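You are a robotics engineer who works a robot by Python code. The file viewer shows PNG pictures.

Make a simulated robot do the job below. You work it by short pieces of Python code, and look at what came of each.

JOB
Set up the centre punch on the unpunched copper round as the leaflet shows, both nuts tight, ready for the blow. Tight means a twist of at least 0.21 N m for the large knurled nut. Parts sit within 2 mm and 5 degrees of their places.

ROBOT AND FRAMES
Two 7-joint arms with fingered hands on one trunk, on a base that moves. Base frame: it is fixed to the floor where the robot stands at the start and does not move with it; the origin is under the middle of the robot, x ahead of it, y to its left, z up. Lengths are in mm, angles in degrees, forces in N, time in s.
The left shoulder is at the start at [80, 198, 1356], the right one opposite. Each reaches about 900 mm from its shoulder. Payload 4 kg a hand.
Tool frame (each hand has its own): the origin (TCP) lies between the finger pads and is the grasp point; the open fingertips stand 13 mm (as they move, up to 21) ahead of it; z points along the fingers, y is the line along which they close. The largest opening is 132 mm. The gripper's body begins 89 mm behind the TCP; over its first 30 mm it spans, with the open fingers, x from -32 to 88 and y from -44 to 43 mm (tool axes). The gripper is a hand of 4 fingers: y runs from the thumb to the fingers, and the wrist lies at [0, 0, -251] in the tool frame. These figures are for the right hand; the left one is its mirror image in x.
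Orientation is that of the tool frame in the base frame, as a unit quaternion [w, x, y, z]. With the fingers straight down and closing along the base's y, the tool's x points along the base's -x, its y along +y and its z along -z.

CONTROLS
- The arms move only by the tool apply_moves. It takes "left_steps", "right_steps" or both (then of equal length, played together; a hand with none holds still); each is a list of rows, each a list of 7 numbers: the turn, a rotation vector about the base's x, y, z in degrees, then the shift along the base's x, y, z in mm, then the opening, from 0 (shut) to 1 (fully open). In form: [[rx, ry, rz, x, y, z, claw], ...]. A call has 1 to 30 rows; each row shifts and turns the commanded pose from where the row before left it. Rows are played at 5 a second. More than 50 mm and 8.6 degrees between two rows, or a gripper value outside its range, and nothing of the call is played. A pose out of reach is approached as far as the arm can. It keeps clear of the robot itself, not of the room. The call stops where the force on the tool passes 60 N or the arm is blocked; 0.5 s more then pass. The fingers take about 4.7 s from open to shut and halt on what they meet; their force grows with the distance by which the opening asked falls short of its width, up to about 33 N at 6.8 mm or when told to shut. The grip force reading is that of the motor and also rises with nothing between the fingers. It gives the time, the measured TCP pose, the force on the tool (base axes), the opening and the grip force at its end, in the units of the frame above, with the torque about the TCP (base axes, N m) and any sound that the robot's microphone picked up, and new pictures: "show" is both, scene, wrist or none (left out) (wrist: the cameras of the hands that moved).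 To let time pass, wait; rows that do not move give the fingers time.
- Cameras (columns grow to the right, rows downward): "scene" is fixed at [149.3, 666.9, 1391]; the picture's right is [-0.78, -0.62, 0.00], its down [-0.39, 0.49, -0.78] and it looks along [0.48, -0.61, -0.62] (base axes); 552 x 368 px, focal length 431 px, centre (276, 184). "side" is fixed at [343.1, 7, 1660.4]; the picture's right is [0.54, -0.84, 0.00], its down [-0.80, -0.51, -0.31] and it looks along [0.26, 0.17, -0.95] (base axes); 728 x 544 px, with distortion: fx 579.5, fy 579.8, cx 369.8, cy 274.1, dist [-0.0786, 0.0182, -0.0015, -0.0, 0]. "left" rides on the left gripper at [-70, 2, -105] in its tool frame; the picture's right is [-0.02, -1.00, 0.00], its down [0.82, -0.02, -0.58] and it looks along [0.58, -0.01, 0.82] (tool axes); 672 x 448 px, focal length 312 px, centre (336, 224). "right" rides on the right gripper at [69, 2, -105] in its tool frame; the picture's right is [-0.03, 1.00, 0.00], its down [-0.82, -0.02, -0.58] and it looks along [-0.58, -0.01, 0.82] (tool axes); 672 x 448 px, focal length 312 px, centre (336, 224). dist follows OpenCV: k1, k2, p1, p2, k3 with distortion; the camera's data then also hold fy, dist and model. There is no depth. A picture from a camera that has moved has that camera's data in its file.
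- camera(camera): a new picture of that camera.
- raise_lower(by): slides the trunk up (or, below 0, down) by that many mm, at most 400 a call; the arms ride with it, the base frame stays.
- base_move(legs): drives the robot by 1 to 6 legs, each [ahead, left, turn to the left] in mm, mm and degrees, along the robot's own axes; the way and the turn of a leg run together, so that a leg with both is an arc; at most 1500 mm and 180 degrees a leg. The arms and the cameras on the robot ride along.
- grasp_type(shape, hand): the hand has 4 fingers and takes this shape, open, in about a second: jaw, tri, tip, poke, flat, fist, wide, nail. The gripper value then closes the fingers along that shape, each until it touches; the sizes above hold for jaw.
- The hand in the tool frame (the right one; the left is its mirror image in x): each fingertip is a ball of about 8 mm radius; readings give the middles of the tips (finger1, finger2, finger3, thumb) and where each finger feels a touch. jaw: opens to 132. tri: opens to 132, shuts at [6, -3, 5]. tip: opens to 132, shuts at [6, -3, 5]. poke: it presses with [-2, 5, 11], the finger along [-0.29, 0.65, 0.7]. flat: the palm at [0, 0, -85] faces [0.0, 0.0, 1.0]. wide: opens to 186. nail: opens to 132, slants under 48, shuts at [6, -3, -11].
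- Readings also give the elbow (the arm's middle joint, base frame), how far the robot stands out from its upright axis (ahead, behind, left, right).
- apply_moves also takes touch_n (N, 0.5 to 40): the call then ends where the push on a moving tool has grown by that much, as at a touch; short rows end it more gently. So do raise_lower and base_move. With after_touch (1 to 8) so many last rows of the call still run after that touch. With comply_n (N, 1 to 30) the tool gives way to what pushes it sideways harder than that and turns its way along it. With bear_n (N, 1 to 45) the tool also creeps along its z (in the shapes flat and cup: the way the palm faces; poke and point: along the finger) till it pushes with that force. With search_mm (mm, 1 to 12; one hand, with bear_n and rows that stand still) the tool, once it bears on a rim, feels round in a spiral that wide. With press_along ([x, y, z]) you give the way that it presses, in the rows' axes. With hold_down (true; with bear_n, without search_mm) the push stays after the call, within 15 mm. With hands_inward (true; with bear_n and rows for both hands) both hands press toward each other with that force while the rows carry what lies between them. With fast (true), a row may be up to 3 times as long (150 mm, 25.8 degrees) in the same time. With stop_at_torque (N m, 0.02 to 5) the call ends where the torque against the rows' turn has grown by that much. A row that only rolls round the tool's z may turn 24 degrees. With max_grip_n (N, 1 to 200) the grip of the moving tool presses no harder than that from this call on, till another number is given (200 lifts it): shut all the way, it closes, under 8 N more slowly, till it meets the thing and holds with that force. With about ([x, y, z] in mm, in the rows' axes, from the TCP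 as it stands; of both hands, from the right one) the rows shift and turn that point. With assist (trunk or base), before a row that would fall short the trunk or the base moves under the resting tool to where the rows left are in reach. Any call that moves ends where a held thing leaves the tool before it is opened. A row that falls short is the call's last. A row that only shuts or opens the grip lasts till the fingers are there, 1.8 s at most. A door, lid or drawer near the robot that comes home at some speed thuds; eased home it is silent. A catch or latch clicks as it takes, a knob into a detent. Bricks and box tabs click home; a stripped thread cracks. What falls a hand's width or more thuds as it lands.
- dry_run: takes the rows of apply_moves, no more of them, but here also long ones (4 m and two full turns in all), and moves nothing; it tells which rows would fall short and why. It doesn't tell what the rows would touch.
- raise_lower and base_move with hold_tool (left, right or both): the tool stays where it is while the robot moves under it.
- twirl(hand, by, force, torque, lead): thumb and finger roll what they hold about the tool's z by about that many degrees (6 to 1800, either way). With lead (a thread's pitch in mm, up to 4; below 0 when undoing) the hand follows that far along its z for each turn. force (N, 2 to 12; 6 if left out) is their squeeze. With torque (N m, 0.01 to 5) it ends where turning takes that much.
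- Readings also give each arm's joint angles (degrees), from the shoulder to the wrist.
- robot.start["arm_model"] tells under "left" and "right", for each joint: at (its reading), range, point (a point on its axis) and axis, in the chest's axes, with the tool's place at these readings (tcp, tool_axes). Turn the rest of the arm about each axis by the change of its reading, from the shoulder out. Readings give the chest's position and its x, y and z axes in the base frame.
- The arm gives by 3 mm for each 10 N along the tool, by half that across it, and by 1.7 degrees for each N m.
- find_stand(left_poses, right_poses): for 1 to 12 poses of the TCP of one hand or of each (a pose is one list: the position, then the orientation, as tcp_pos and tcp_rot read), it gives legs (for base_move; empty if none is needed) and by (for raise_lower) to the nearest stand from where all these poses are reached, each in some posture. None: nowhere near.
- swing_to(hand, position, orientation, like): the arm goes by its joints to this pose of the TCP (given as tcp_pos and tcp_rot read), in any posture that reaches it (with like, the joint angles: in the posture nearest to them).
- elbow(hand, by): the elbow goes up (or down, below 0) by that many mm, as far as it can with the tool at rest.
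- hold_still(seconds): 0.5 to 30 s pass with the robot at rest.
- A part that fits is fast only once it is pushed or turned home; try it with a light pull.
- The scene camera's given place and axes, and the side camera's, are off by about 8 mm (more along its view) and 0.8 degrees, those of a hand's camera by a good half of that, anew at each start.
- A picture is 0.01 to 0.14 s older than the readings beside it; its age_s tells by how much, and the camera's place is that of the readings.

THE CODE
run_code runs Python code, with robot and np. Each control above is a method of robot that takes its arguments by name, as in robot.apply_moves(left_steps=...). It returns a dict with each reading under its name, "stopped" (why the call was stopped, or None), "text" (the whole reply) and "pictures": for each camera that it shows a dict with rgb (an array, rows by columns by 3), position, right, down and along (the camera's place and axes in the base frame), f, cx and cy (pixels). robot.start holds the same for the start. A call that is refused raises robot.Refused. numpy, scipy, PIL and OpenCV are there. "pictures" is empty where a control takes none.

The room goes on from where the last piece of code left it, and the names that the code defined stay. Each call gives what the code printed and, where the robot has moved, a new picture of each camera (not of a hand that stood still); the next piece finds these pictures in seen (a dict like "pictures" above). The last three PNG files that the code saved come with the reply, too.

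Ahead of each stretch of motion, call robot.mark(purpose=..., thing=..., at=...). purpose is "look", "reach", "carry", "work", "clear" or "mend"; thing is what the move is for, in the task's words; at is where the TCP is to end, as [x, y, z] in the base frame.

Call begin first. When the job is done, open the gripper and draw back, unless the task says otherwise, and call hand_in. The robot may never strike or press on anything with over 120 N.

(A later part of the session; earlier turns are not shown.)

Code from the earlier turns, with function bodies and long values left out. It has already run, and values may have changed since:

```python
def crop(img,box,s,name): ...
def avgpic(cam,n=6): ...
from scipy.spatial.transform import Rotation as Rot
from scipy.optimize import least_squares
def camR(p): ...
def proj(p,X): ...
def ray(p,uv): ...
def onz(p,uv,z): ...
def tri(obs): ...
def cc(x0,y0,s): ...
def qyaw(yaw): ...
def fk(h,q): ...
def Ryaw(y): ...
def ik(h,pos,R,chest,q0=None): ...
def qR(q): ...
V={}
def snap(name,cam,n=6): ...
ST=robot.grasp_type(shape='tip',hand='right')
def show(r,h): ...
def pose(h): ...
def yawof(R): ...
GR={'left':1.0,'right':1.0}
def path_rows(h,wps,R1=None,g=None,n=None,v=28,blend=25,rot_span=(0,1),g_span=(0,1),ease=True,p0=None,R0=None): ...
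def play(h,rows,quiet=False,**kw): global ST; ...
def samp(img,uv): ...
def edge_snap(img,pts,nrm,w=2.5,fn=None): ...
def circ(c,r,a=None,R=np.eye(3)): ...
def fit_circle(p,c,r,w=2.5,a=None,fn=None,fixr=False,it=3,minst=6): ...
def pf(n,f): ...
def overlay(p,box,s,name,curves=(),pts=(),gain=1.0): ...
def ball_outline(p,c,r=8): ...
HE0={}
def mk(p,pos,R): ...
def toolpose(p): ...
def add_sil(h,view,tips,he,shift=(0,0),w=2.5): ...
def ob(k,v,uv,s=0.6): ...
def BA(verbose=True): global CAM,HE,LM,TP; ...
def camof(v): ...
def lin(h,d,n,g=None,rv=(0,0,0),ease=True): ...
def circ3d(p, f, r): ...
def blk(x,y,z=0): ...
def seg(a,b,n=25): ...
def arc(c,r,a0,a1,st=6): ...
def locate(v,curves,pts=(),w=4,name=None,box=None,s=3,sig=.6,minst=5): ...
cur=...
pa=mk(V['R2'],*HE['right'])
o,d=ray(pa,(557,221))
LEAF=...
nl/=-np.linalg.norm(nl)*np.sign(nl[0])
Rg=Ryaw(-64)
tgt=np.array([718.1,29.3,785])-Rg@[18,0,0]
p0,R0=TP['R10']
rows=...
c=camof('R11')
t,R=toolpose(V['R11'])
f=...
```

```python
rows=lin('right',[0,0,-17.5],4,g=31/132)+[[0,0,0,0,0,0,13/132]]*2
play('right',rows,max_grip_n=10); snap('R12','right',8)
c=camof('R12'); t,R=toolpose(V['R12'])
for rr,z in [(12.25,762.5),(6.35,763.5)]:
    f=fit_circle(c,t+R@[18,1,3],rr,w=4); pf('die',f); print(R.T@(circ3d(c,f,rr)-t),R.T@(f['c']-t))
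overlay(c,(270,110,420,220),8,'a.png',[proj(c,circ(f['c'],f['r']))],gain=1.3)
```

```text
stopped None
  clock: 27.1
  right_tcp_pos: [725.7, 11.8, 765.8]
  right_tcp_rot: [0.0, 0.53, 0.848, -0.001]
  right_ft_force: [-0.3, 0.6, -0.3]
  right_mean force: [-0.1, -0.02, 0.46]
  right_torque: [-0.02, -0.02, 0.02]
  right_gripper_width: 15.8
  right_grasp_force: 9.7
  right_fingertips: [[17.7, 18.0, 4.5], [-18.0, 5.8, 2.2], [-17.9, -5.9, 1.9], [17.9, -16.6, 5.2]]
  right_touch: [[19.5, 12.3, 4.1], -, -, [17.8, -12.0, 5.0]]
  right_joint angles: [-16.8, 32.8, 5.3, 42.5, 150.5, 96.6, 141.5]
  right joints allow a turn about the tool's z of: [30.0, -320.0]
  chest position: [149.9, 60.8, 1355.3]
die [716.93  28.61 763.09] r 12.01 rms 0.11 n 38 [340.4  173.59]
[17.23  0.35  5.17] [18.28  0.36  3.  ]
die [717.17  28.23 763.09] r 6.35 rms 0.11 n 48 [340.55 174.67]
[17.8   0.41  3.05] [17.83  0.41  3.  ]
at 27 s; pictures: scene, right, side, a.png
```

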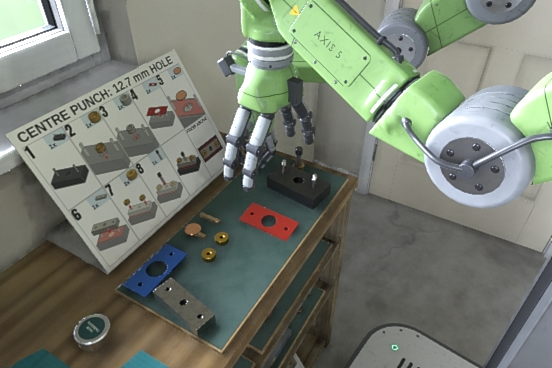

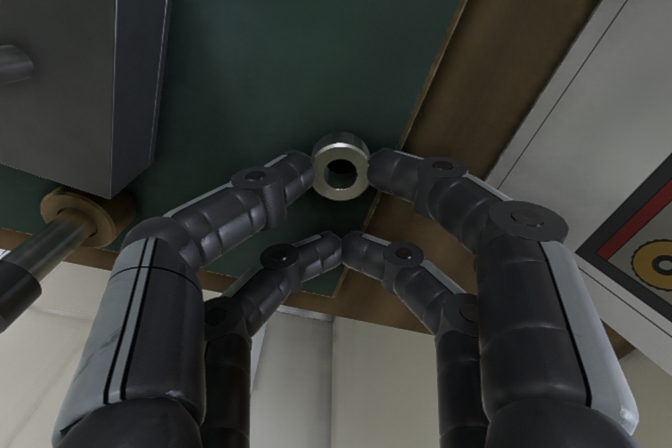

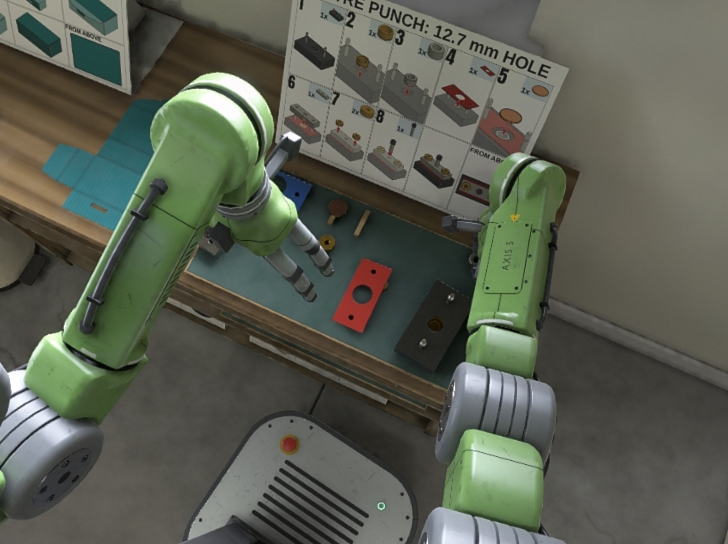

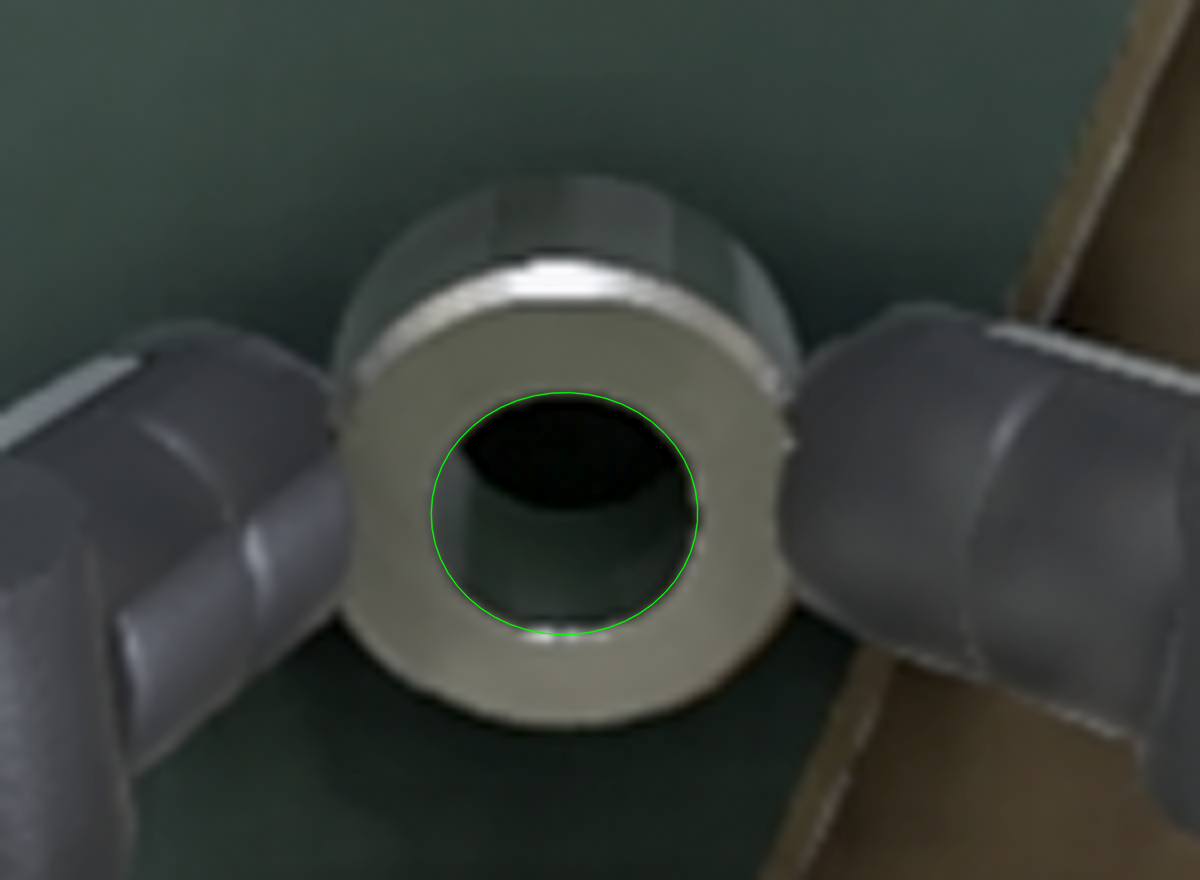

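```python
held=np.array([17.85,.4,0]); tgt=blk(0.2,0,50)-Rg@held
robot.mark(purpose='carry',thing='steel die',at=[float(tgt[0]),float(tgt[1]),797])
p0,R0=toolpose(V['R12']); p0=p0+[.6,.6,0]
rows=path_rows('right',[p0+[-4,0,86],tgt+[0,0,20],tgt],Rg,n=14,p0=p0,R0=R0,blend=22)
play('right',rows); snap('R13','right',8)
cur6=[seg(blk(-45,35),blk(63,35)),seg(blk(-65,-33),blk(-65,20)),seg(blk(65,33),blk(65,8),10),seg(blk(-63,-35),blk(-35,-35),10),seg(blk(20,-35),blk(60,-35),10)]
c,t,R=locate('R13',cur6,name='a.png',box=(140,0,540,280))
f=fit_circle(c,t+R@[17.85,.4,3],6.35,w=3); pf('die',f); print(R.T@(circ3d(c,f,6.35)-t),R.T@(f['c']-t))
b=t+R@[17.85,.4,17]; print(b,blk(0,0)-b)
```

```text
stopped None
  clock: 30.1
  right_tcp_pos: [590.6, 15.6, 831.3]
  right_tcp_rot: [-0.003, 0.53, 0.848, -0.003]
  right_ft_force: [-0.4, 0.7, -0.2]
  right_torque: [0.0, -0.01, 0.0]
  right_gripper_width: 15.7
  right_grasp_force: 10.1
  right_fingertips: [[17.7, 18.0, 4.5], [-18.0, 5.8, 2.2], [-17.9, -5.9, 1.9], [17.9, -16.6, 5.2]]
  right_touch: [[19.3, 12.4, 4.9], -, -, [18.2, -10.2, 5.8]]
  right_joint angles: [-22.8, -4.5, 28.9, 78.7, 133.0, 130.2, 129.7]
  right joints allow a turn about the tool's z of: [40.0, -310.0]
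  chest position: [149.9, 60.7, 1355.7]
R13 dpose [0.08 0.27 0.85 0.1  0.04 0.2 ] n 72 rms px 0.46 tcp [590.95  15.35 832.75] yaw -63.85 z axis [-0.49 -0.  ]
die [583.4   31.53 829.82] r 6.44 rms 0.16 n 47 [340.44 174.64]
[18.55  0.38  1.56] [17.84  0.37  3.  ]
[583.3   31.55 815.82] [ -1.    -0.65 -33.82]
at 30 s; pictures: scene, right, side, a.png
```

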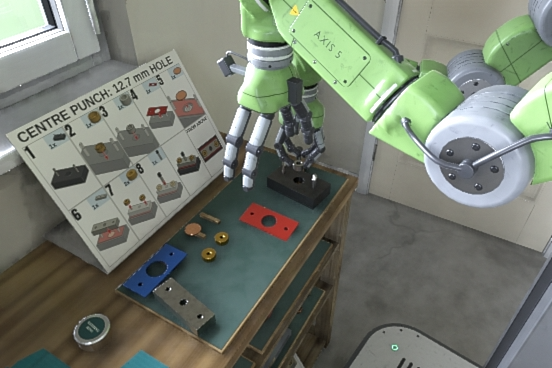

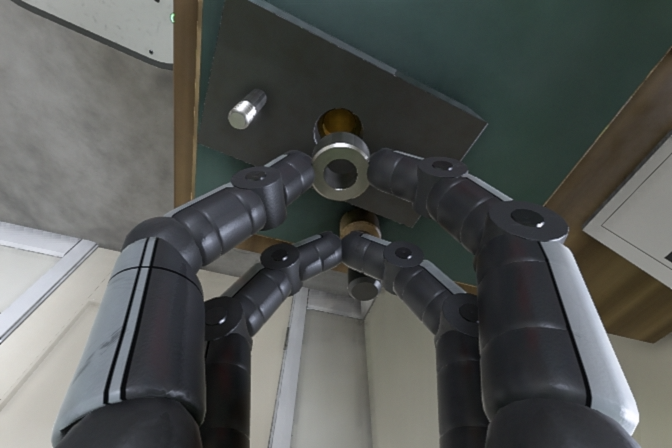

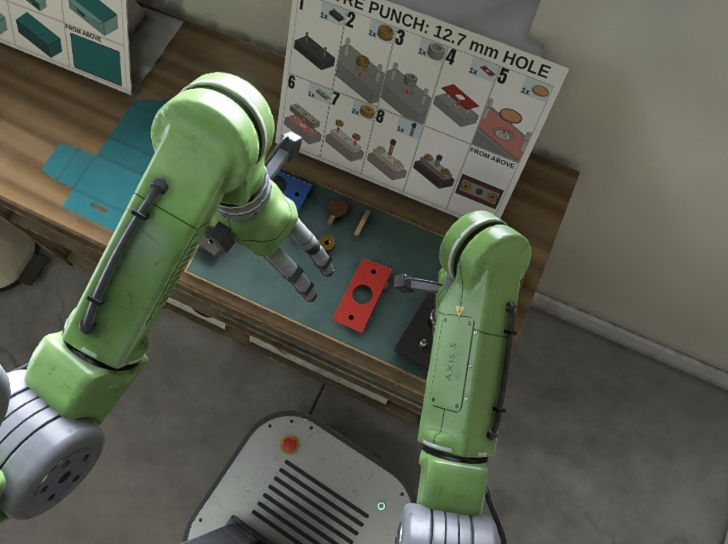

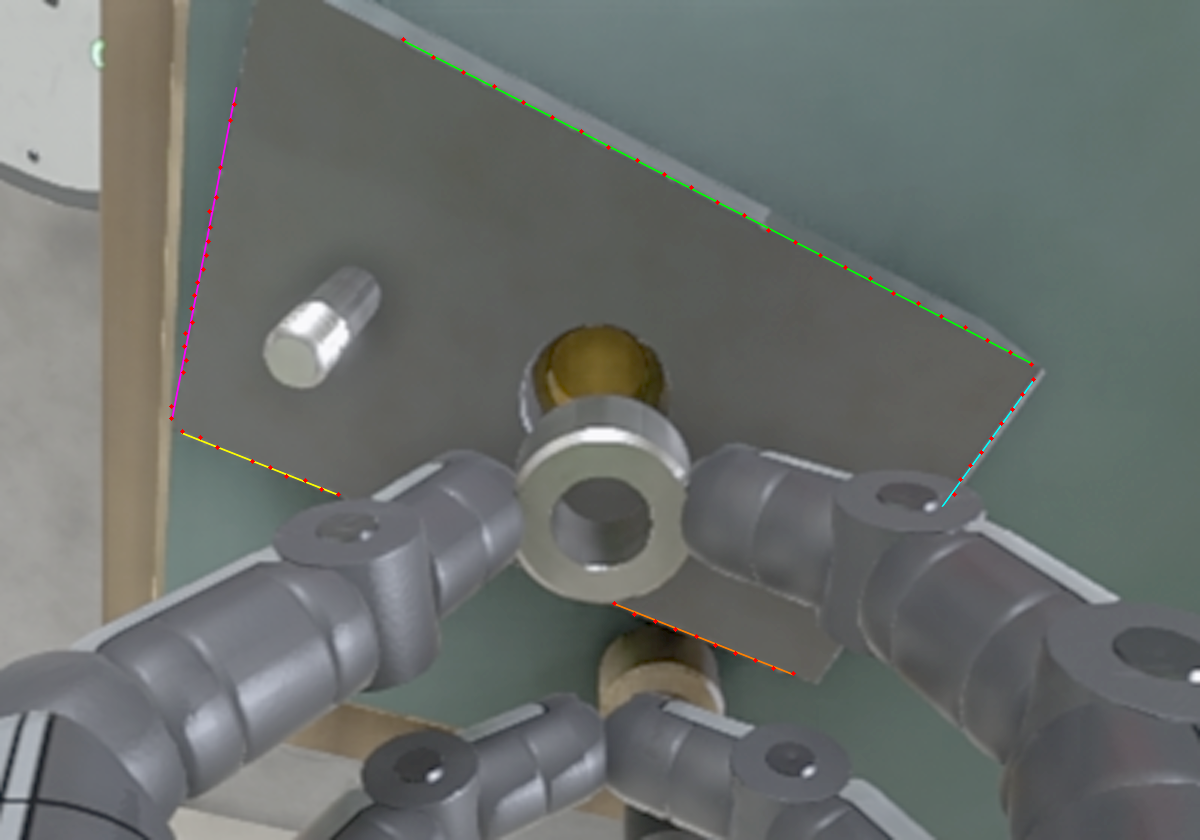

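```python
HOLE=np.array([582.65,30.7,782])
play('right',lin('right',[-.8,-.7,-31],5),quiet=True); snap('R14','right',8)
c,t,R=locate('R14',cur[:5])
b=t+R@[17.85,.4,17]; print(b,HOLE-b,ST['right_ft_force'])
pt=mk(V['R14'],*HE['right'])
overlay(c,(300,115,385,205),11,'b.png',[proj(pt,circ([17.85,.4,16.5],12.3)),proj(c,circ(HOLE,12.6))],gain=1.6)
```

```text
R14 dpose [ 0.54  0.31  0.62  0.2  -0.05  0.2 ] n 74 rms px 0.40 tcp [590.02  14.05 802.06] yaw -63.81 z axis [-0.09  0.35]
[582.47  30.35 785.17] [ 0.18  0.35 -3.17] [-0.1, 0.1, -1.4]
at 31 s; pictures: scene, right, side, b.png
```

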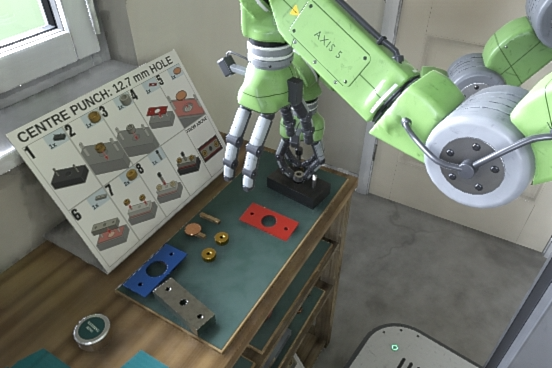

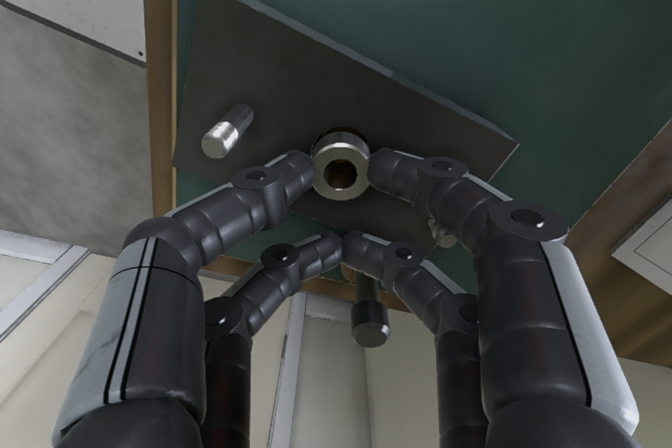

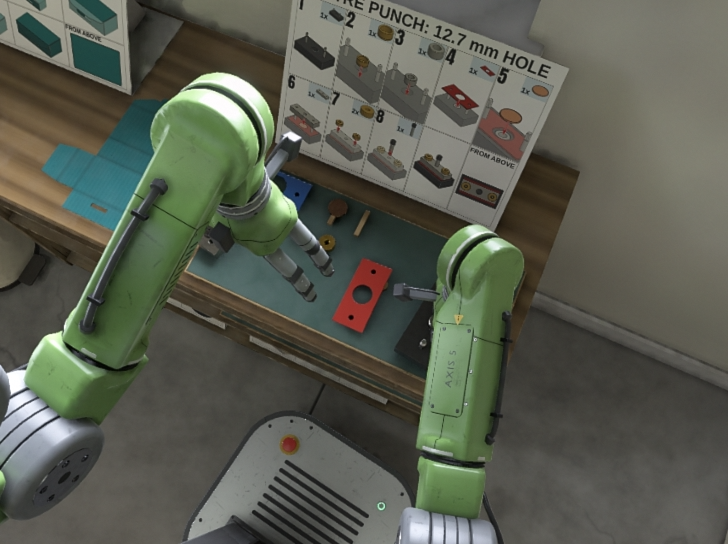

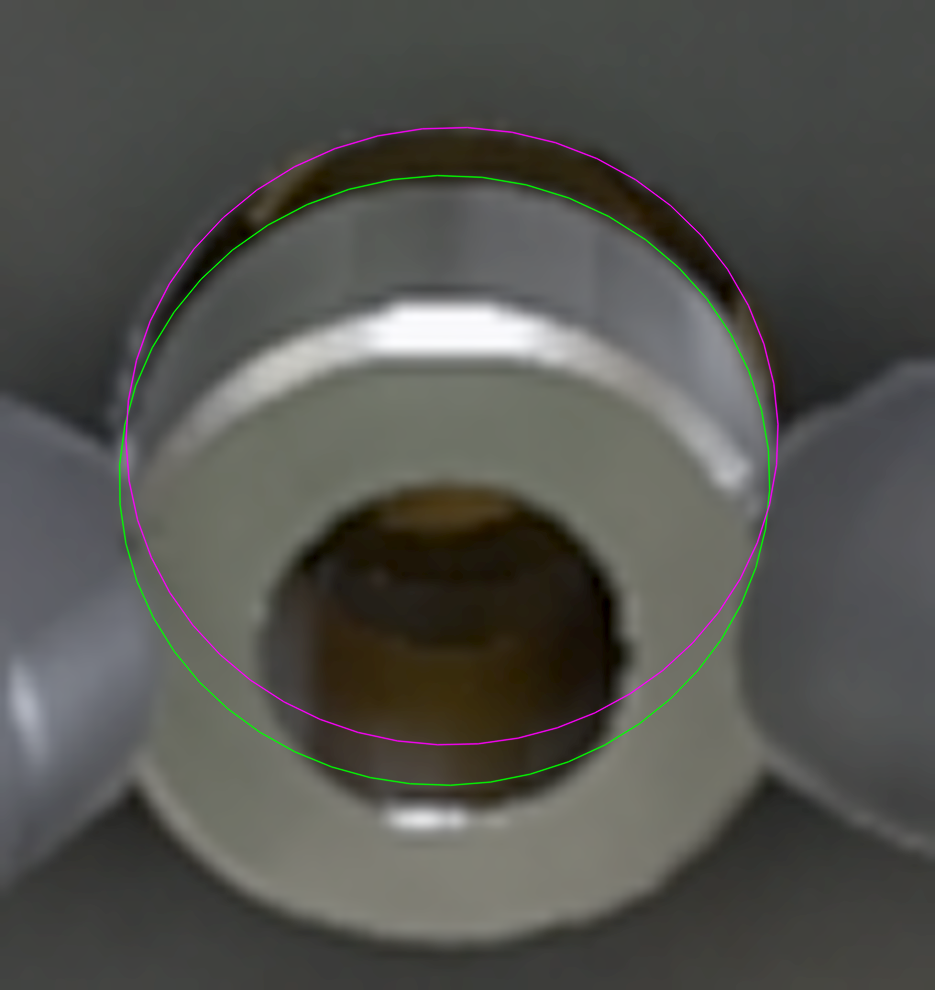

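```python
g=GR['right']
rows=[[0,0,0,.1,.4,-1.5,g]]+[[0,0,0,0,0,-1.3,g]]*4
play('right',rows,touch_n=2.5); snap('R15','right',8)
c,t,R=locate('R15',cur[:5])
b=t+R@[17.85,.4,17]; print(b,HOLE-b)
overlay(c,(300,115,385,205),11,'b.png',[],gain=1.6)
```

```text
stopped stopped in row 5 (right hand): the force on the tool changed by as much as was asked; the commanded pose now lies on the row's line, as far along as the tool got
  clock: 33.3
  right_tcp_pos: [590.2, 14.0, 794.7]
  right_tcp_rot: [-0.002, 0.53, 0.848, 0.0]
  right_ft_force: [-0.2, 0.3, 0.8]
  right_torque: [-0.01, 0.01, 0.03]
  right_gripper_width: 15.6
  right_grasp_force: 9.6
  right_fingertips: [[17.7, 18.0, 4.5], [-18.0, 5.8, 2.2], [-17.9, -5.9, 1.9], [17.9, -16.6, 5.2]]
  right_touch: [[18.0, 11.8, 4.0], -, -, [18.4, -12.0, 6.4]]
  right_joint angles: [-22.7, -2.8, 23.4, 77.1, 138.8, 120.8, 135.3]
  right joints allow a turn about the tool's z of: [30.0, -310.0]
  chest position: [149.5, 60.5, 1355.8]
  stopped in row 5 (right hand): the force on the tool changed by as much as was asked; the commanded pose now lies on the row's line, as far along as the tool got
R15 dpose [-0.21  0.86  1.69 -0.06  0.    0.16] n 71 rms px 0.42 tcp [590.07  14.71 797.1 ] yaw -63.88 z axis [-0.12  0.07]
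[582.54  30.93 780.13] [ 0.11 -0.23  1.87]
at 33 s; pictures: scene, right, side, b.png
```

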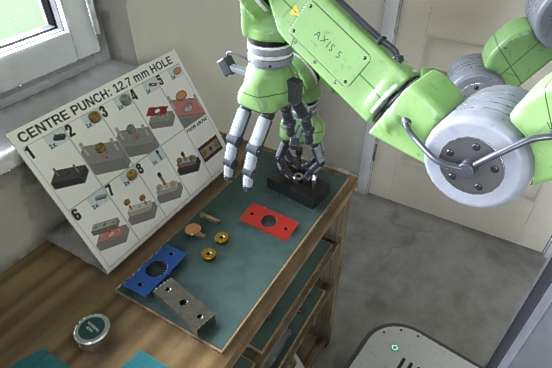

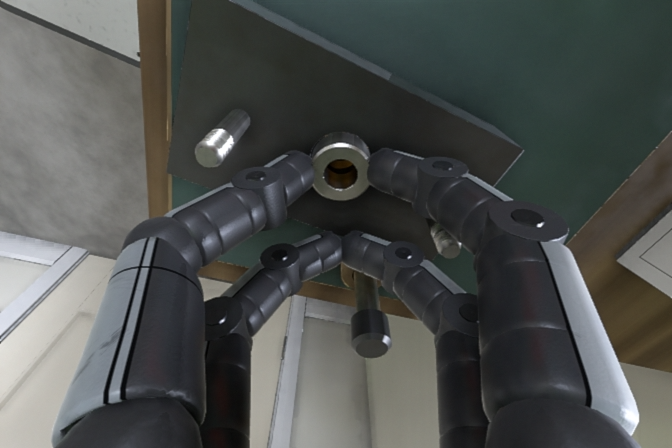

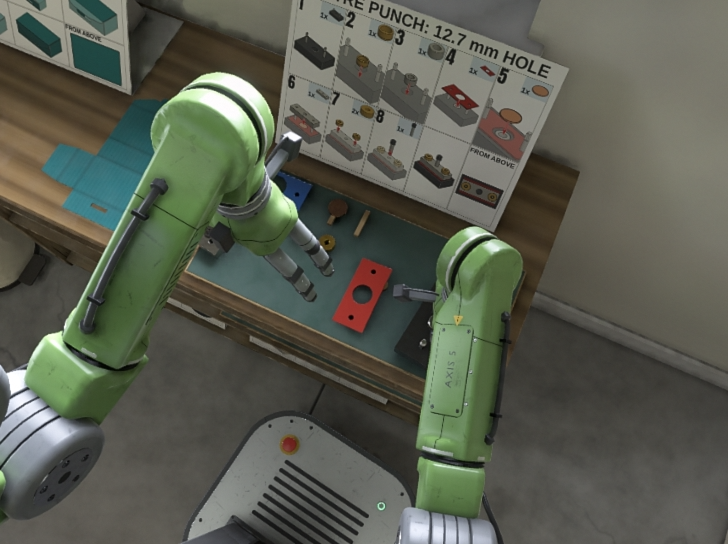

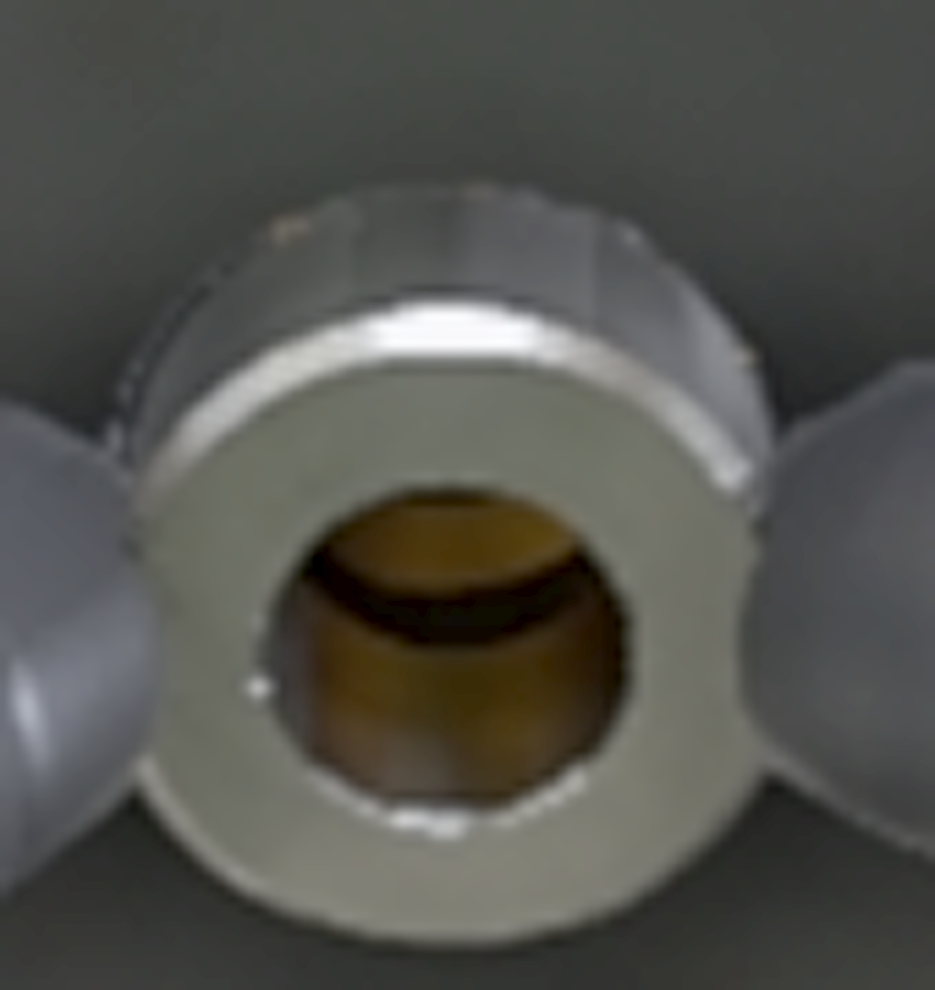

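```python
robot.mark(purpose='clear',thing='steel die',at=[590,14,797])
play('right',[[0,0,0,0,0,0,31/132]]); snap('R16','right',8)
c,t,R=locate('R16',cur[:5])
f=fit_circle(c,HOLE,6.35,w=3); pf('die',f); print(circ3d(c,f,6.35))
overlay(c,(280,105,405,225),9,'b.png',[],gain=1.4)
```

```text
stopped None
  clock: 34.8
  right_tcp_pos: [589.8, 14.2, 794.5]
  right_tcp_rot: [-0.002, 0.53, 0.848, 0.0]
  right_ft_force: [-0.2, 0.4, 0.3]
  right_mean force: [0.32, 0.01, 0.88]
  right_torque: [0.0, 0.01, -0.01]
  right_gripper_width: 33.4
  right_grasp_force: 10.2
  right_fingertips: [[17.9, 26.9, 4.6], [-17.8, 20.9, 4.7], [-17.5, -21.2, 4.7], [17.7, -24.3, 5.0]]
  right_joint angles: [-22.7, -2.8, 23.3, 77.1, 138.9, 120.7, 135.4]
  right joints allow a turn about the tool's z of: [30.0, -310.0]
  chest position: [148.4, 60.4, 1355.3]
R16 dpose [-0.26  0.82  1.46  0.09  0.07  0.2 ] n 66 rms px 0.44 tcp [589.67  14.87 796.57] yaw -63.83 z axis [-0.19  0.22]
die [582.63  31.34 782.  ] r 6.30 rms 0.10 n 48 [341.77 162.06]
[582.82  30.95 781.01]
at 35 s; pictures: scene, right, side, b.png
```

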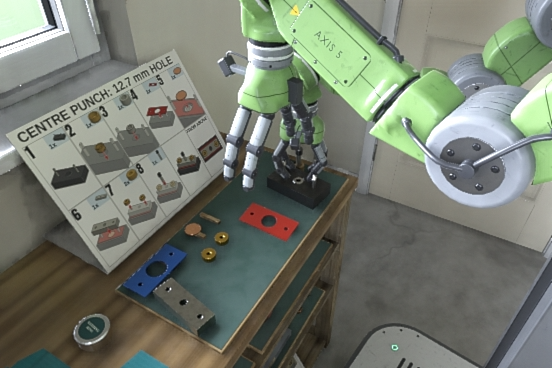

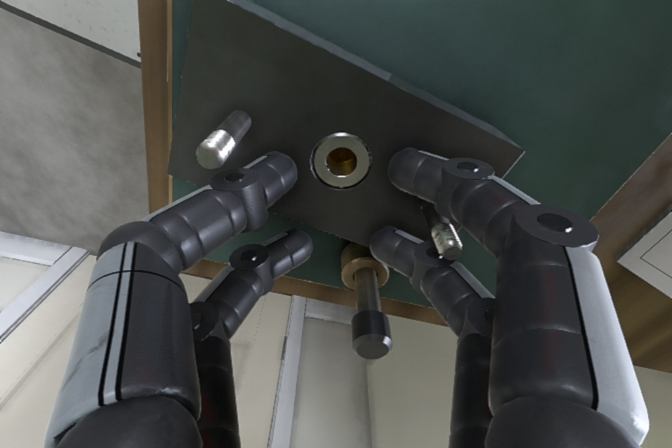

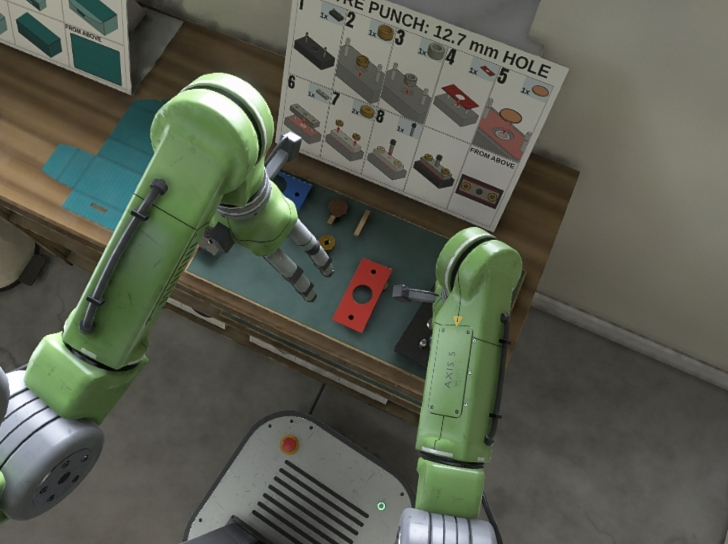

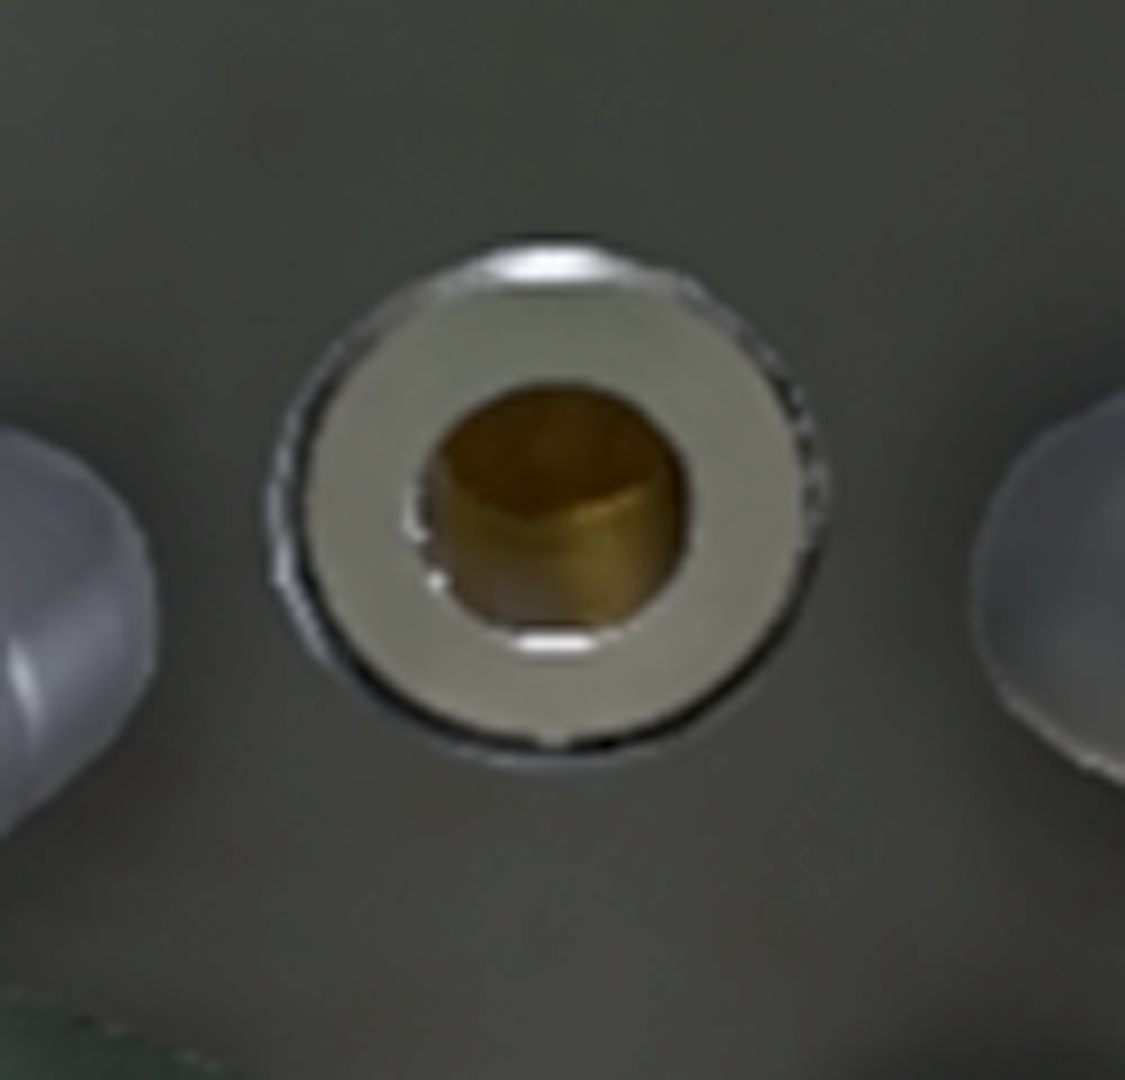

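```python
overlay(V['L1b'],(390,0,480,80),10,'c.png',[],gain=1.6)
redness=lambda a:a[...,0]-0.5*(a[...,1]+a[...,2])
def plate_pts(L,W,RC,RH,parts='all'):
    C=[seg([-L+3,W,0],[L-3,W,0],20),seg([L-3,-W,0],[-L+3,-W,0],20),seg([L,W-3,0],[L,-W+3,0],10),seg([-L,-W+3,0],[-L,W-3,0],10),arc([0,0,0],RC,0,360,15),arc([42,0,0],RH,0,360,36),arc([-42,0,0],RH,0,360,36)]
    P=np.concatenate([c[0] for c in C]);T=np.concatenate([c[1] for c in C]); N=np.cross(T,[0,0,1.])  # into the red
    return P,T,N
def rpy(x): return Rot.from_euler('xyz',x,degrees=True).as_matrix()
def fit_plate(cams,x0,dims=(58,27.5,16,4.6),free=True,th=1.6,w0=3,minst=25,prior=None):
    x=np.r_[x0,dims].astype(float)
    def model(x,c):
        P,T,N=plate_pts(*x[6:]); R=rpy(x[3:6]); cl=R.T@(c['position']-x[:3])
        low=np.sum((cl-P)*N,1)<0; P=P-np.outer(low,[0,0,th])
        return P@R.T+x[:3],T@R.T,N@R.T
    for it in range(4):
        E=[]
        for c in cams:
            P,T,N=model(x,c); uv=proj(c,P); tg=proj(c,P+.3*T)-uv; n=np.stack([tg[:,1],-tg[:,0]],1); n/=np.linalg.norm(n,axis=1)[:,None]
            n*=np.sign(np.sum(n*(proj(c,P+.3*N)-uv),1))[:,None]
            e,st=edge_snap(c['rgb'],uv,n,w0 if it==0 else 1.6,lambda a:a[...,0]); H,Wd=c['rgb'].shape[:2]
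            ok=(st>minst)&(redness(samp(c['rgb'],e+2*n))>35)&(uv[:,0]>3)&(uv[:,1]>3)&(uv[:,0]<Wd-3)&(uv[:,1]<H-3); E.append((e,n,ok))
        def f(x):
            return np.concatenate([np.sum((proj(c,model(x,c)[0])-e)*n,1)[ok] for c,(e,n,ok) in zip(cams,E)]+[(x[6:]-dims)*(0.01 if free else 100)]+([] if prior is None else [(x[:6]-x0)/prior]))
        s=least_squares(f,x,loss='cauchy',f_scale=.4); x=s.x
    print('plate',x,'rms %.2f'%np.sqrt(np.mean(s.fun**2)),[int(e[2].sum()) for e in E])
    return x,E
def plate_curves(c,x):
    R=rpy(x[3:6]);L,W,RC,RH=x[6:]
    return [proj(c,np.array(P)@R.T+x[:3]) for P in ([[L,W,0],[L,-W,0],[-L,-W,0],[-L,W,0]],circ([0,0,0],RC),circ([42,0,0],RH),circ([-42,0,0],RH))]
PL,E=fit_plate([CAM['side'],CAM['scene'],CAM['R1']],[567.6,157.4,758.5,-9,-1.5,7.1])
print((np.array([[58,27.5,0],[58,-27.5,0],[-58,-27.5,0],[-58,27.5,0]])@rpy(PL[3:6]).T+PL[:3]))
overlay(CAM['R1'],(480,60,590,200),7,'a.png',plate_curves(CAM['R1'],PL),E[2][0][E[2][2]],gain=1.4)
overlay(CAM['scene'],(232,195,308,248),13,'b.png',plate_curves(CAM['scene'],PL),E[1][0][E[1][2]],gain=1.4)
```

```text
plate [567.81 157.31 758.74  -8.25  -2.04   7.03  58.01  26.94  16.54   4.06] rms 0.25 [104, 104, 75]
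[[622.15 191.44 756.86]
 [628.53 137.38 764.75]
 [513.47 123.19 760.62]
 [507.09 177.25 752.73]]
at 35 s; pictures: c.png, a.png, b.png
```

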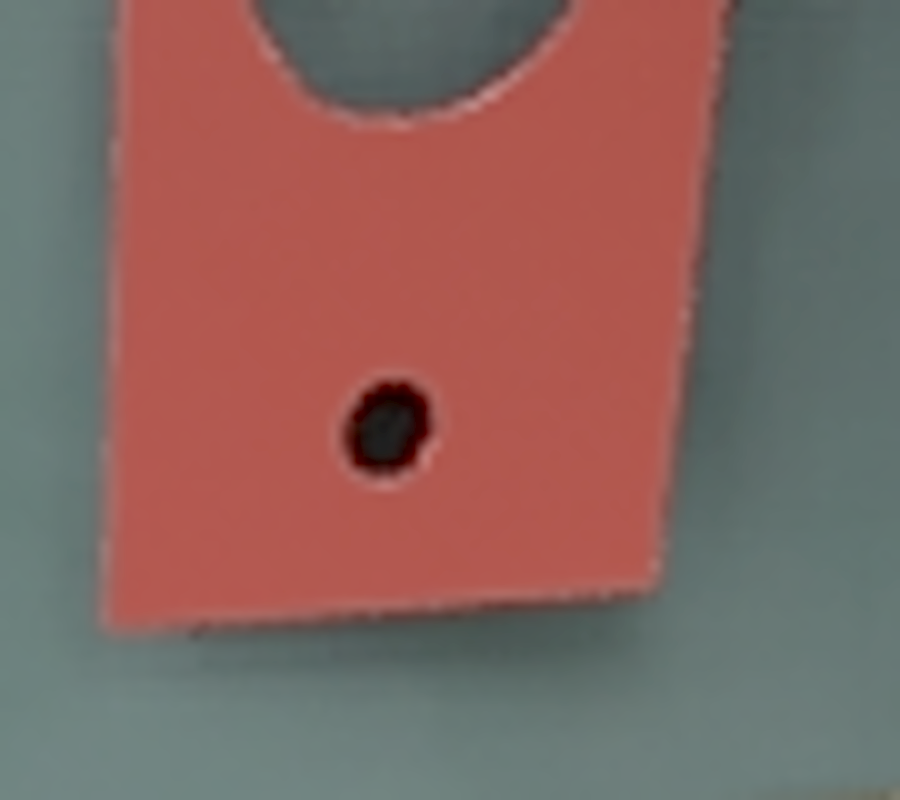

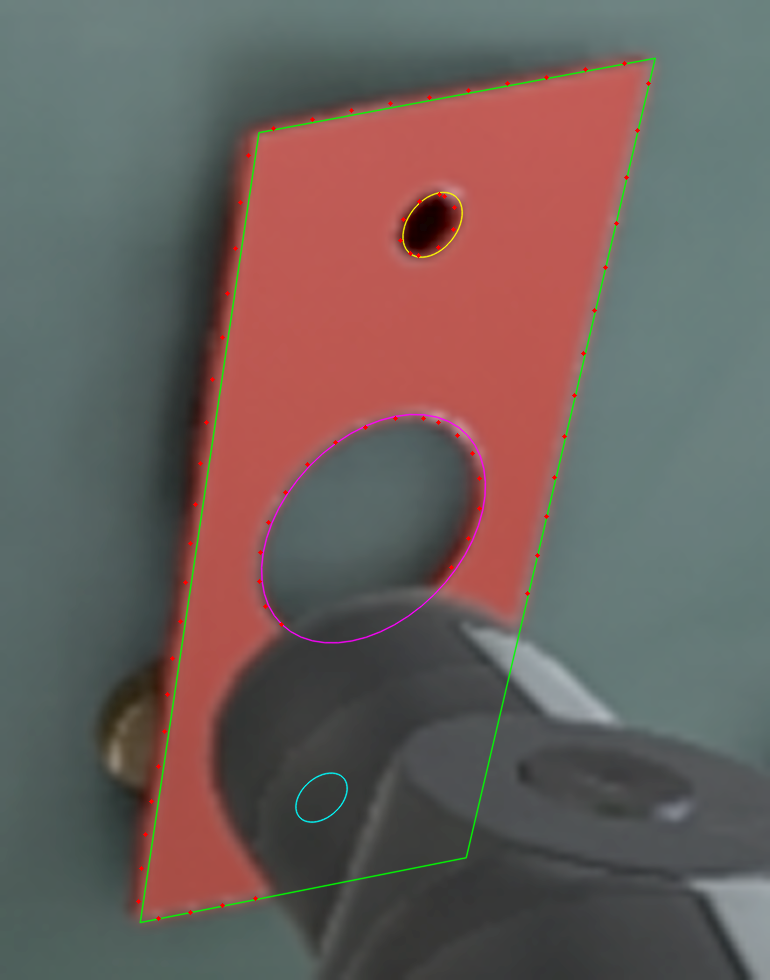

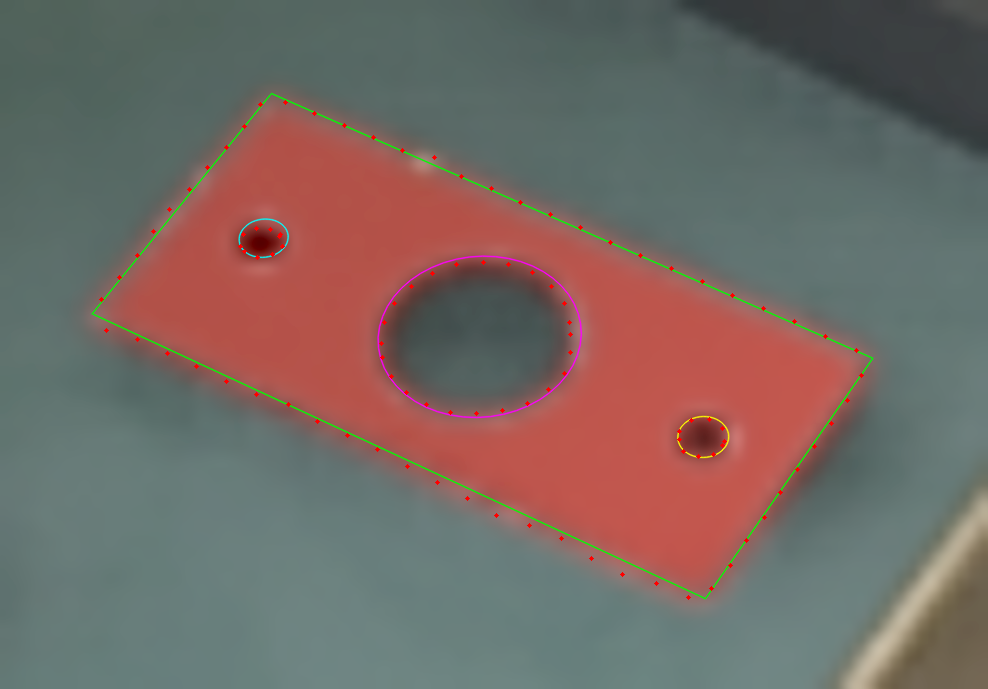

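```python
p0,R0=TP['R16']
rows=path_rows('right',[p0+[0,0,62],[495,-160,858]],Ryaw(50),n=24,rot_span=(.2,1),p0=p0,R0=R0,blend=22)
print(np.abs(np.array(rows)[:,2]).max(),robot.dry_run(right_steps=rows)['text'])
rowsL=path_rows('left',[[566,156,900],[568,153,830]],Ryaw(-83),n=14)
robot.mark(purpose='clear',thing='steel die',at=[495,-160,858])
play('right',rows); snap('R17','right',8); snap('side2','side')
print(robot.dry_run(left_steps=rowsL)['text'])
robot.mark(purpose='reach',thing='red plate',at=[568,153,766])
play('left',rowsL); snap('L2','left',8); snap('R18','right',8)
crop(V['L2']['rgb'],(190,20,490,220),4,'a.png')
crop(V['R17']['rgb'],(200,220,500,420),4,'b.png')
```

```text
7.114204919477386 every row is in reach
right fingertips at the last pose, as now bent (base frame): [[464.0, -159.0, 854.0], [492.0, -135.0, 854.0], [522.0, -160.0, 854.0], [502.0, -190.0, 853.0]]
stopped None
  clock: 40.3
  right_tcp_pos: [494.5, -161.9, 858.4]
  right_tcp_rot: [0.001, -0.421, 0.907, 0.0]
  right_ft_force: [0.4, 0.6, 0.2]
  right_torque: [-0.01, -0.01, -0.01]
  right_gripper_width: 31.9
  right_grasp_force: 0.0
  right_fingertips: [[17.8, 23.2, 4.7], [-18.2, 22.8, 5.5], [-18.3, -23.2, 4.7], [17.5, -24.1, 4.6]]
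  right_joint angles: [5.2, -42.2, 55.8, 89.5, 133.6, 129.1, -11.4]
  right joints allow a turn about the tool's z of: [190.0, -170.0]
  chest position: [147.9, 59.9, 1355.4]
every row is in reach
left fingertips at the last pose, as now bent (base frame): [[643.0, 142.0, 826.0], [639.0, 178.0, 826.0], [492.0, 161.0, 826.0], [496.0, 125.0, 826.0]]
stopped None
  clock: 44.1
  left_tcp_pos: [570.1, 151.8, 828.9]
  left_tcp_rot: [-0.002, 0.662, 0.75, -0.002]
  left_ft_force: [0.0, -0.5, 0.2]
  left_torque: [0.0, -0.01, 0.03]
  left_gripper_width: 131.8
  left_grasp_force: 0.0
  left_fingertips: [[-17.8, 74.2, 5.3], [17.9, 73.7, 4.8], [17.1, -74.4, 5.2], [-18.1, -74.1, 5.1]]
  left_joint angles: [-17.2, -19.9, 46.8, 73.5, 44.1, -125.4, 68.4]
  left joints allow a turn about the tool's z of: [240.0, -110.0]
  chest position: [148.4, 60.2, 1352.9]
at 44 s; pictures: scene, right, left, side, a.png, b.png
```

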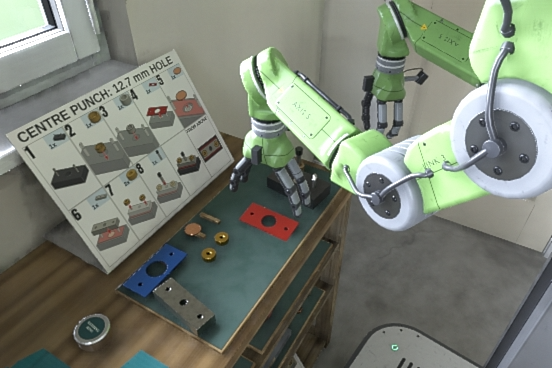

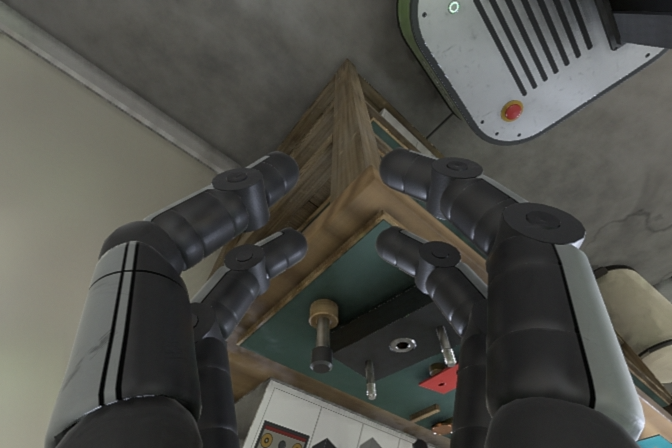

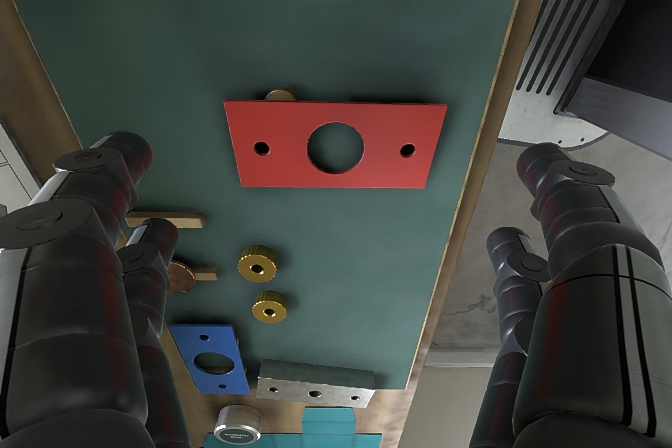

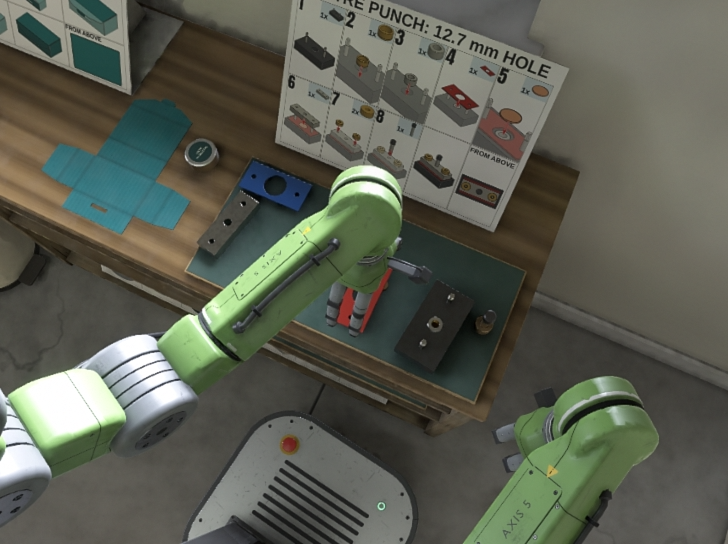

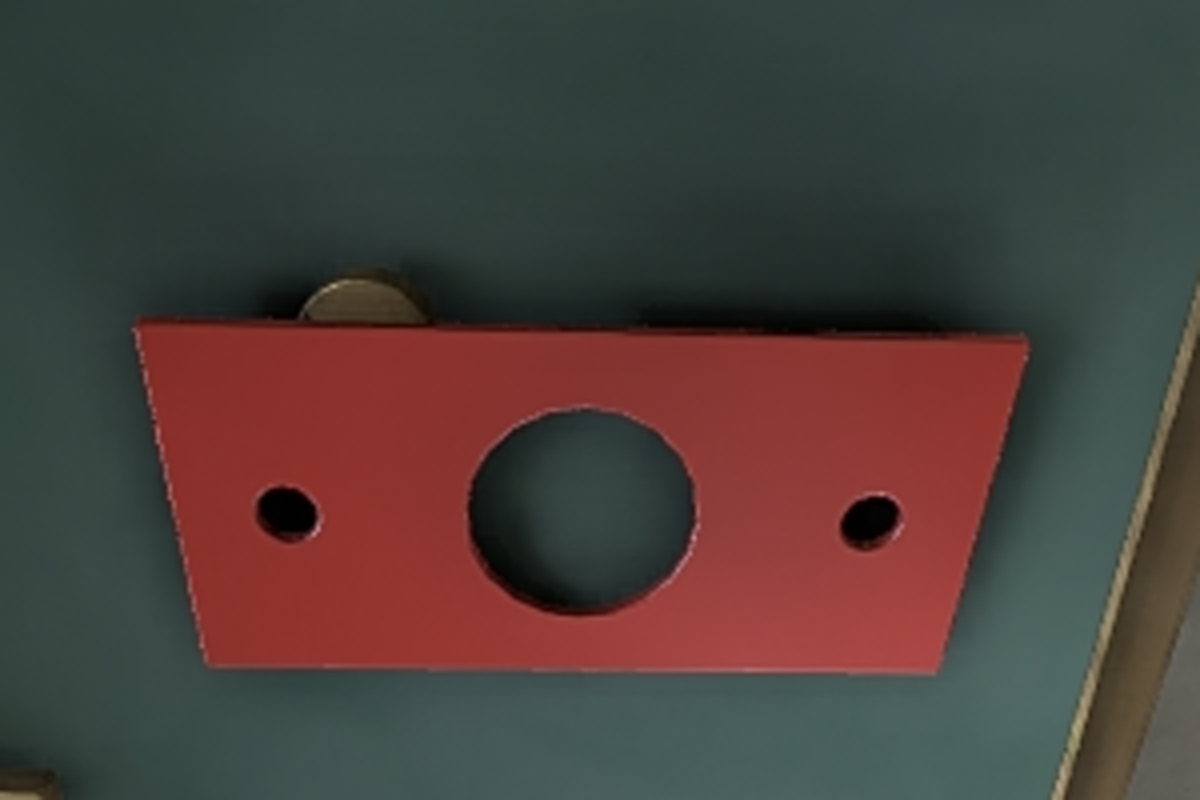

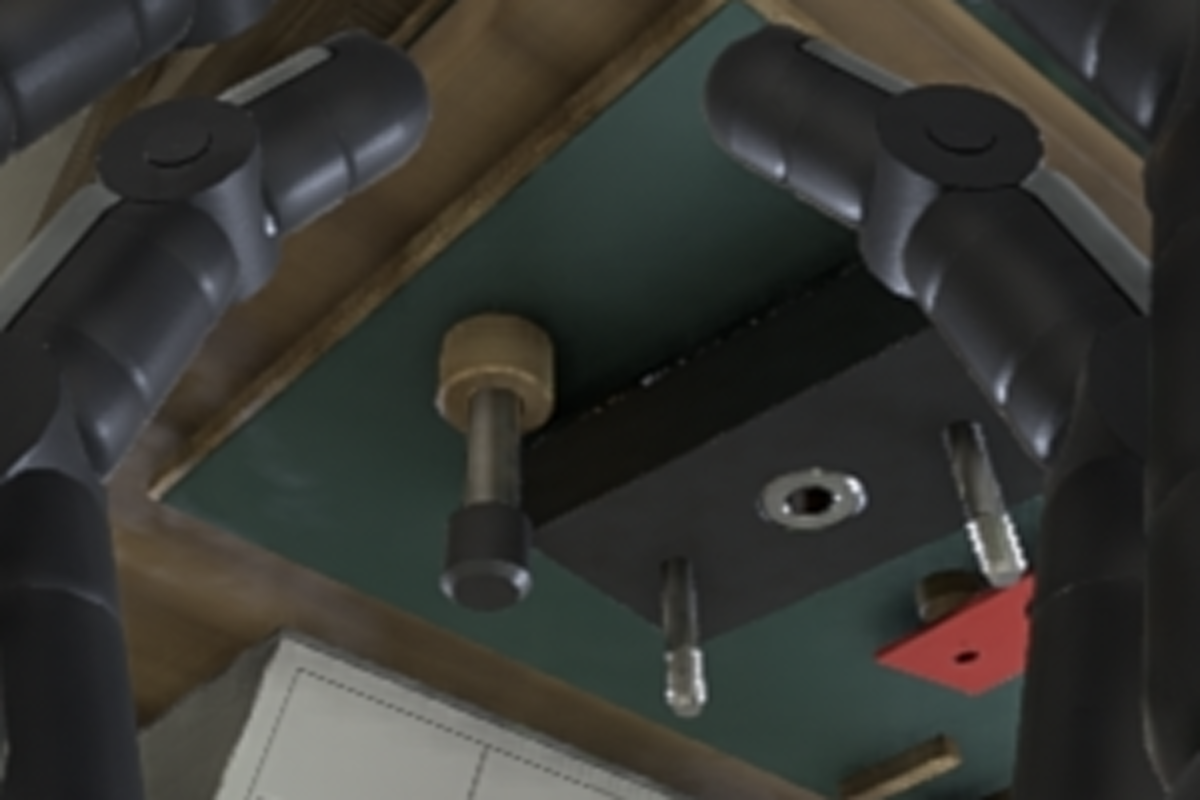

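```python
overlay(V['L2'],(215,70,460,200),5,'a.png',[],gain=2.4)
overlay(V['L2'],(110,195,420,420),4,'b.png',[],gain=1.6)
pt=mk(V['L2'],*HE0['left'])
overlay(pt,(60,110,620,290),2.5,'c.png',[ball_outline(pt,[x,y,5.1]) for x in(18,-18) for y in (74,-74)],gain=1.8)
```

```text
at 44 s; pictures: a.png, b.png, c.png
```

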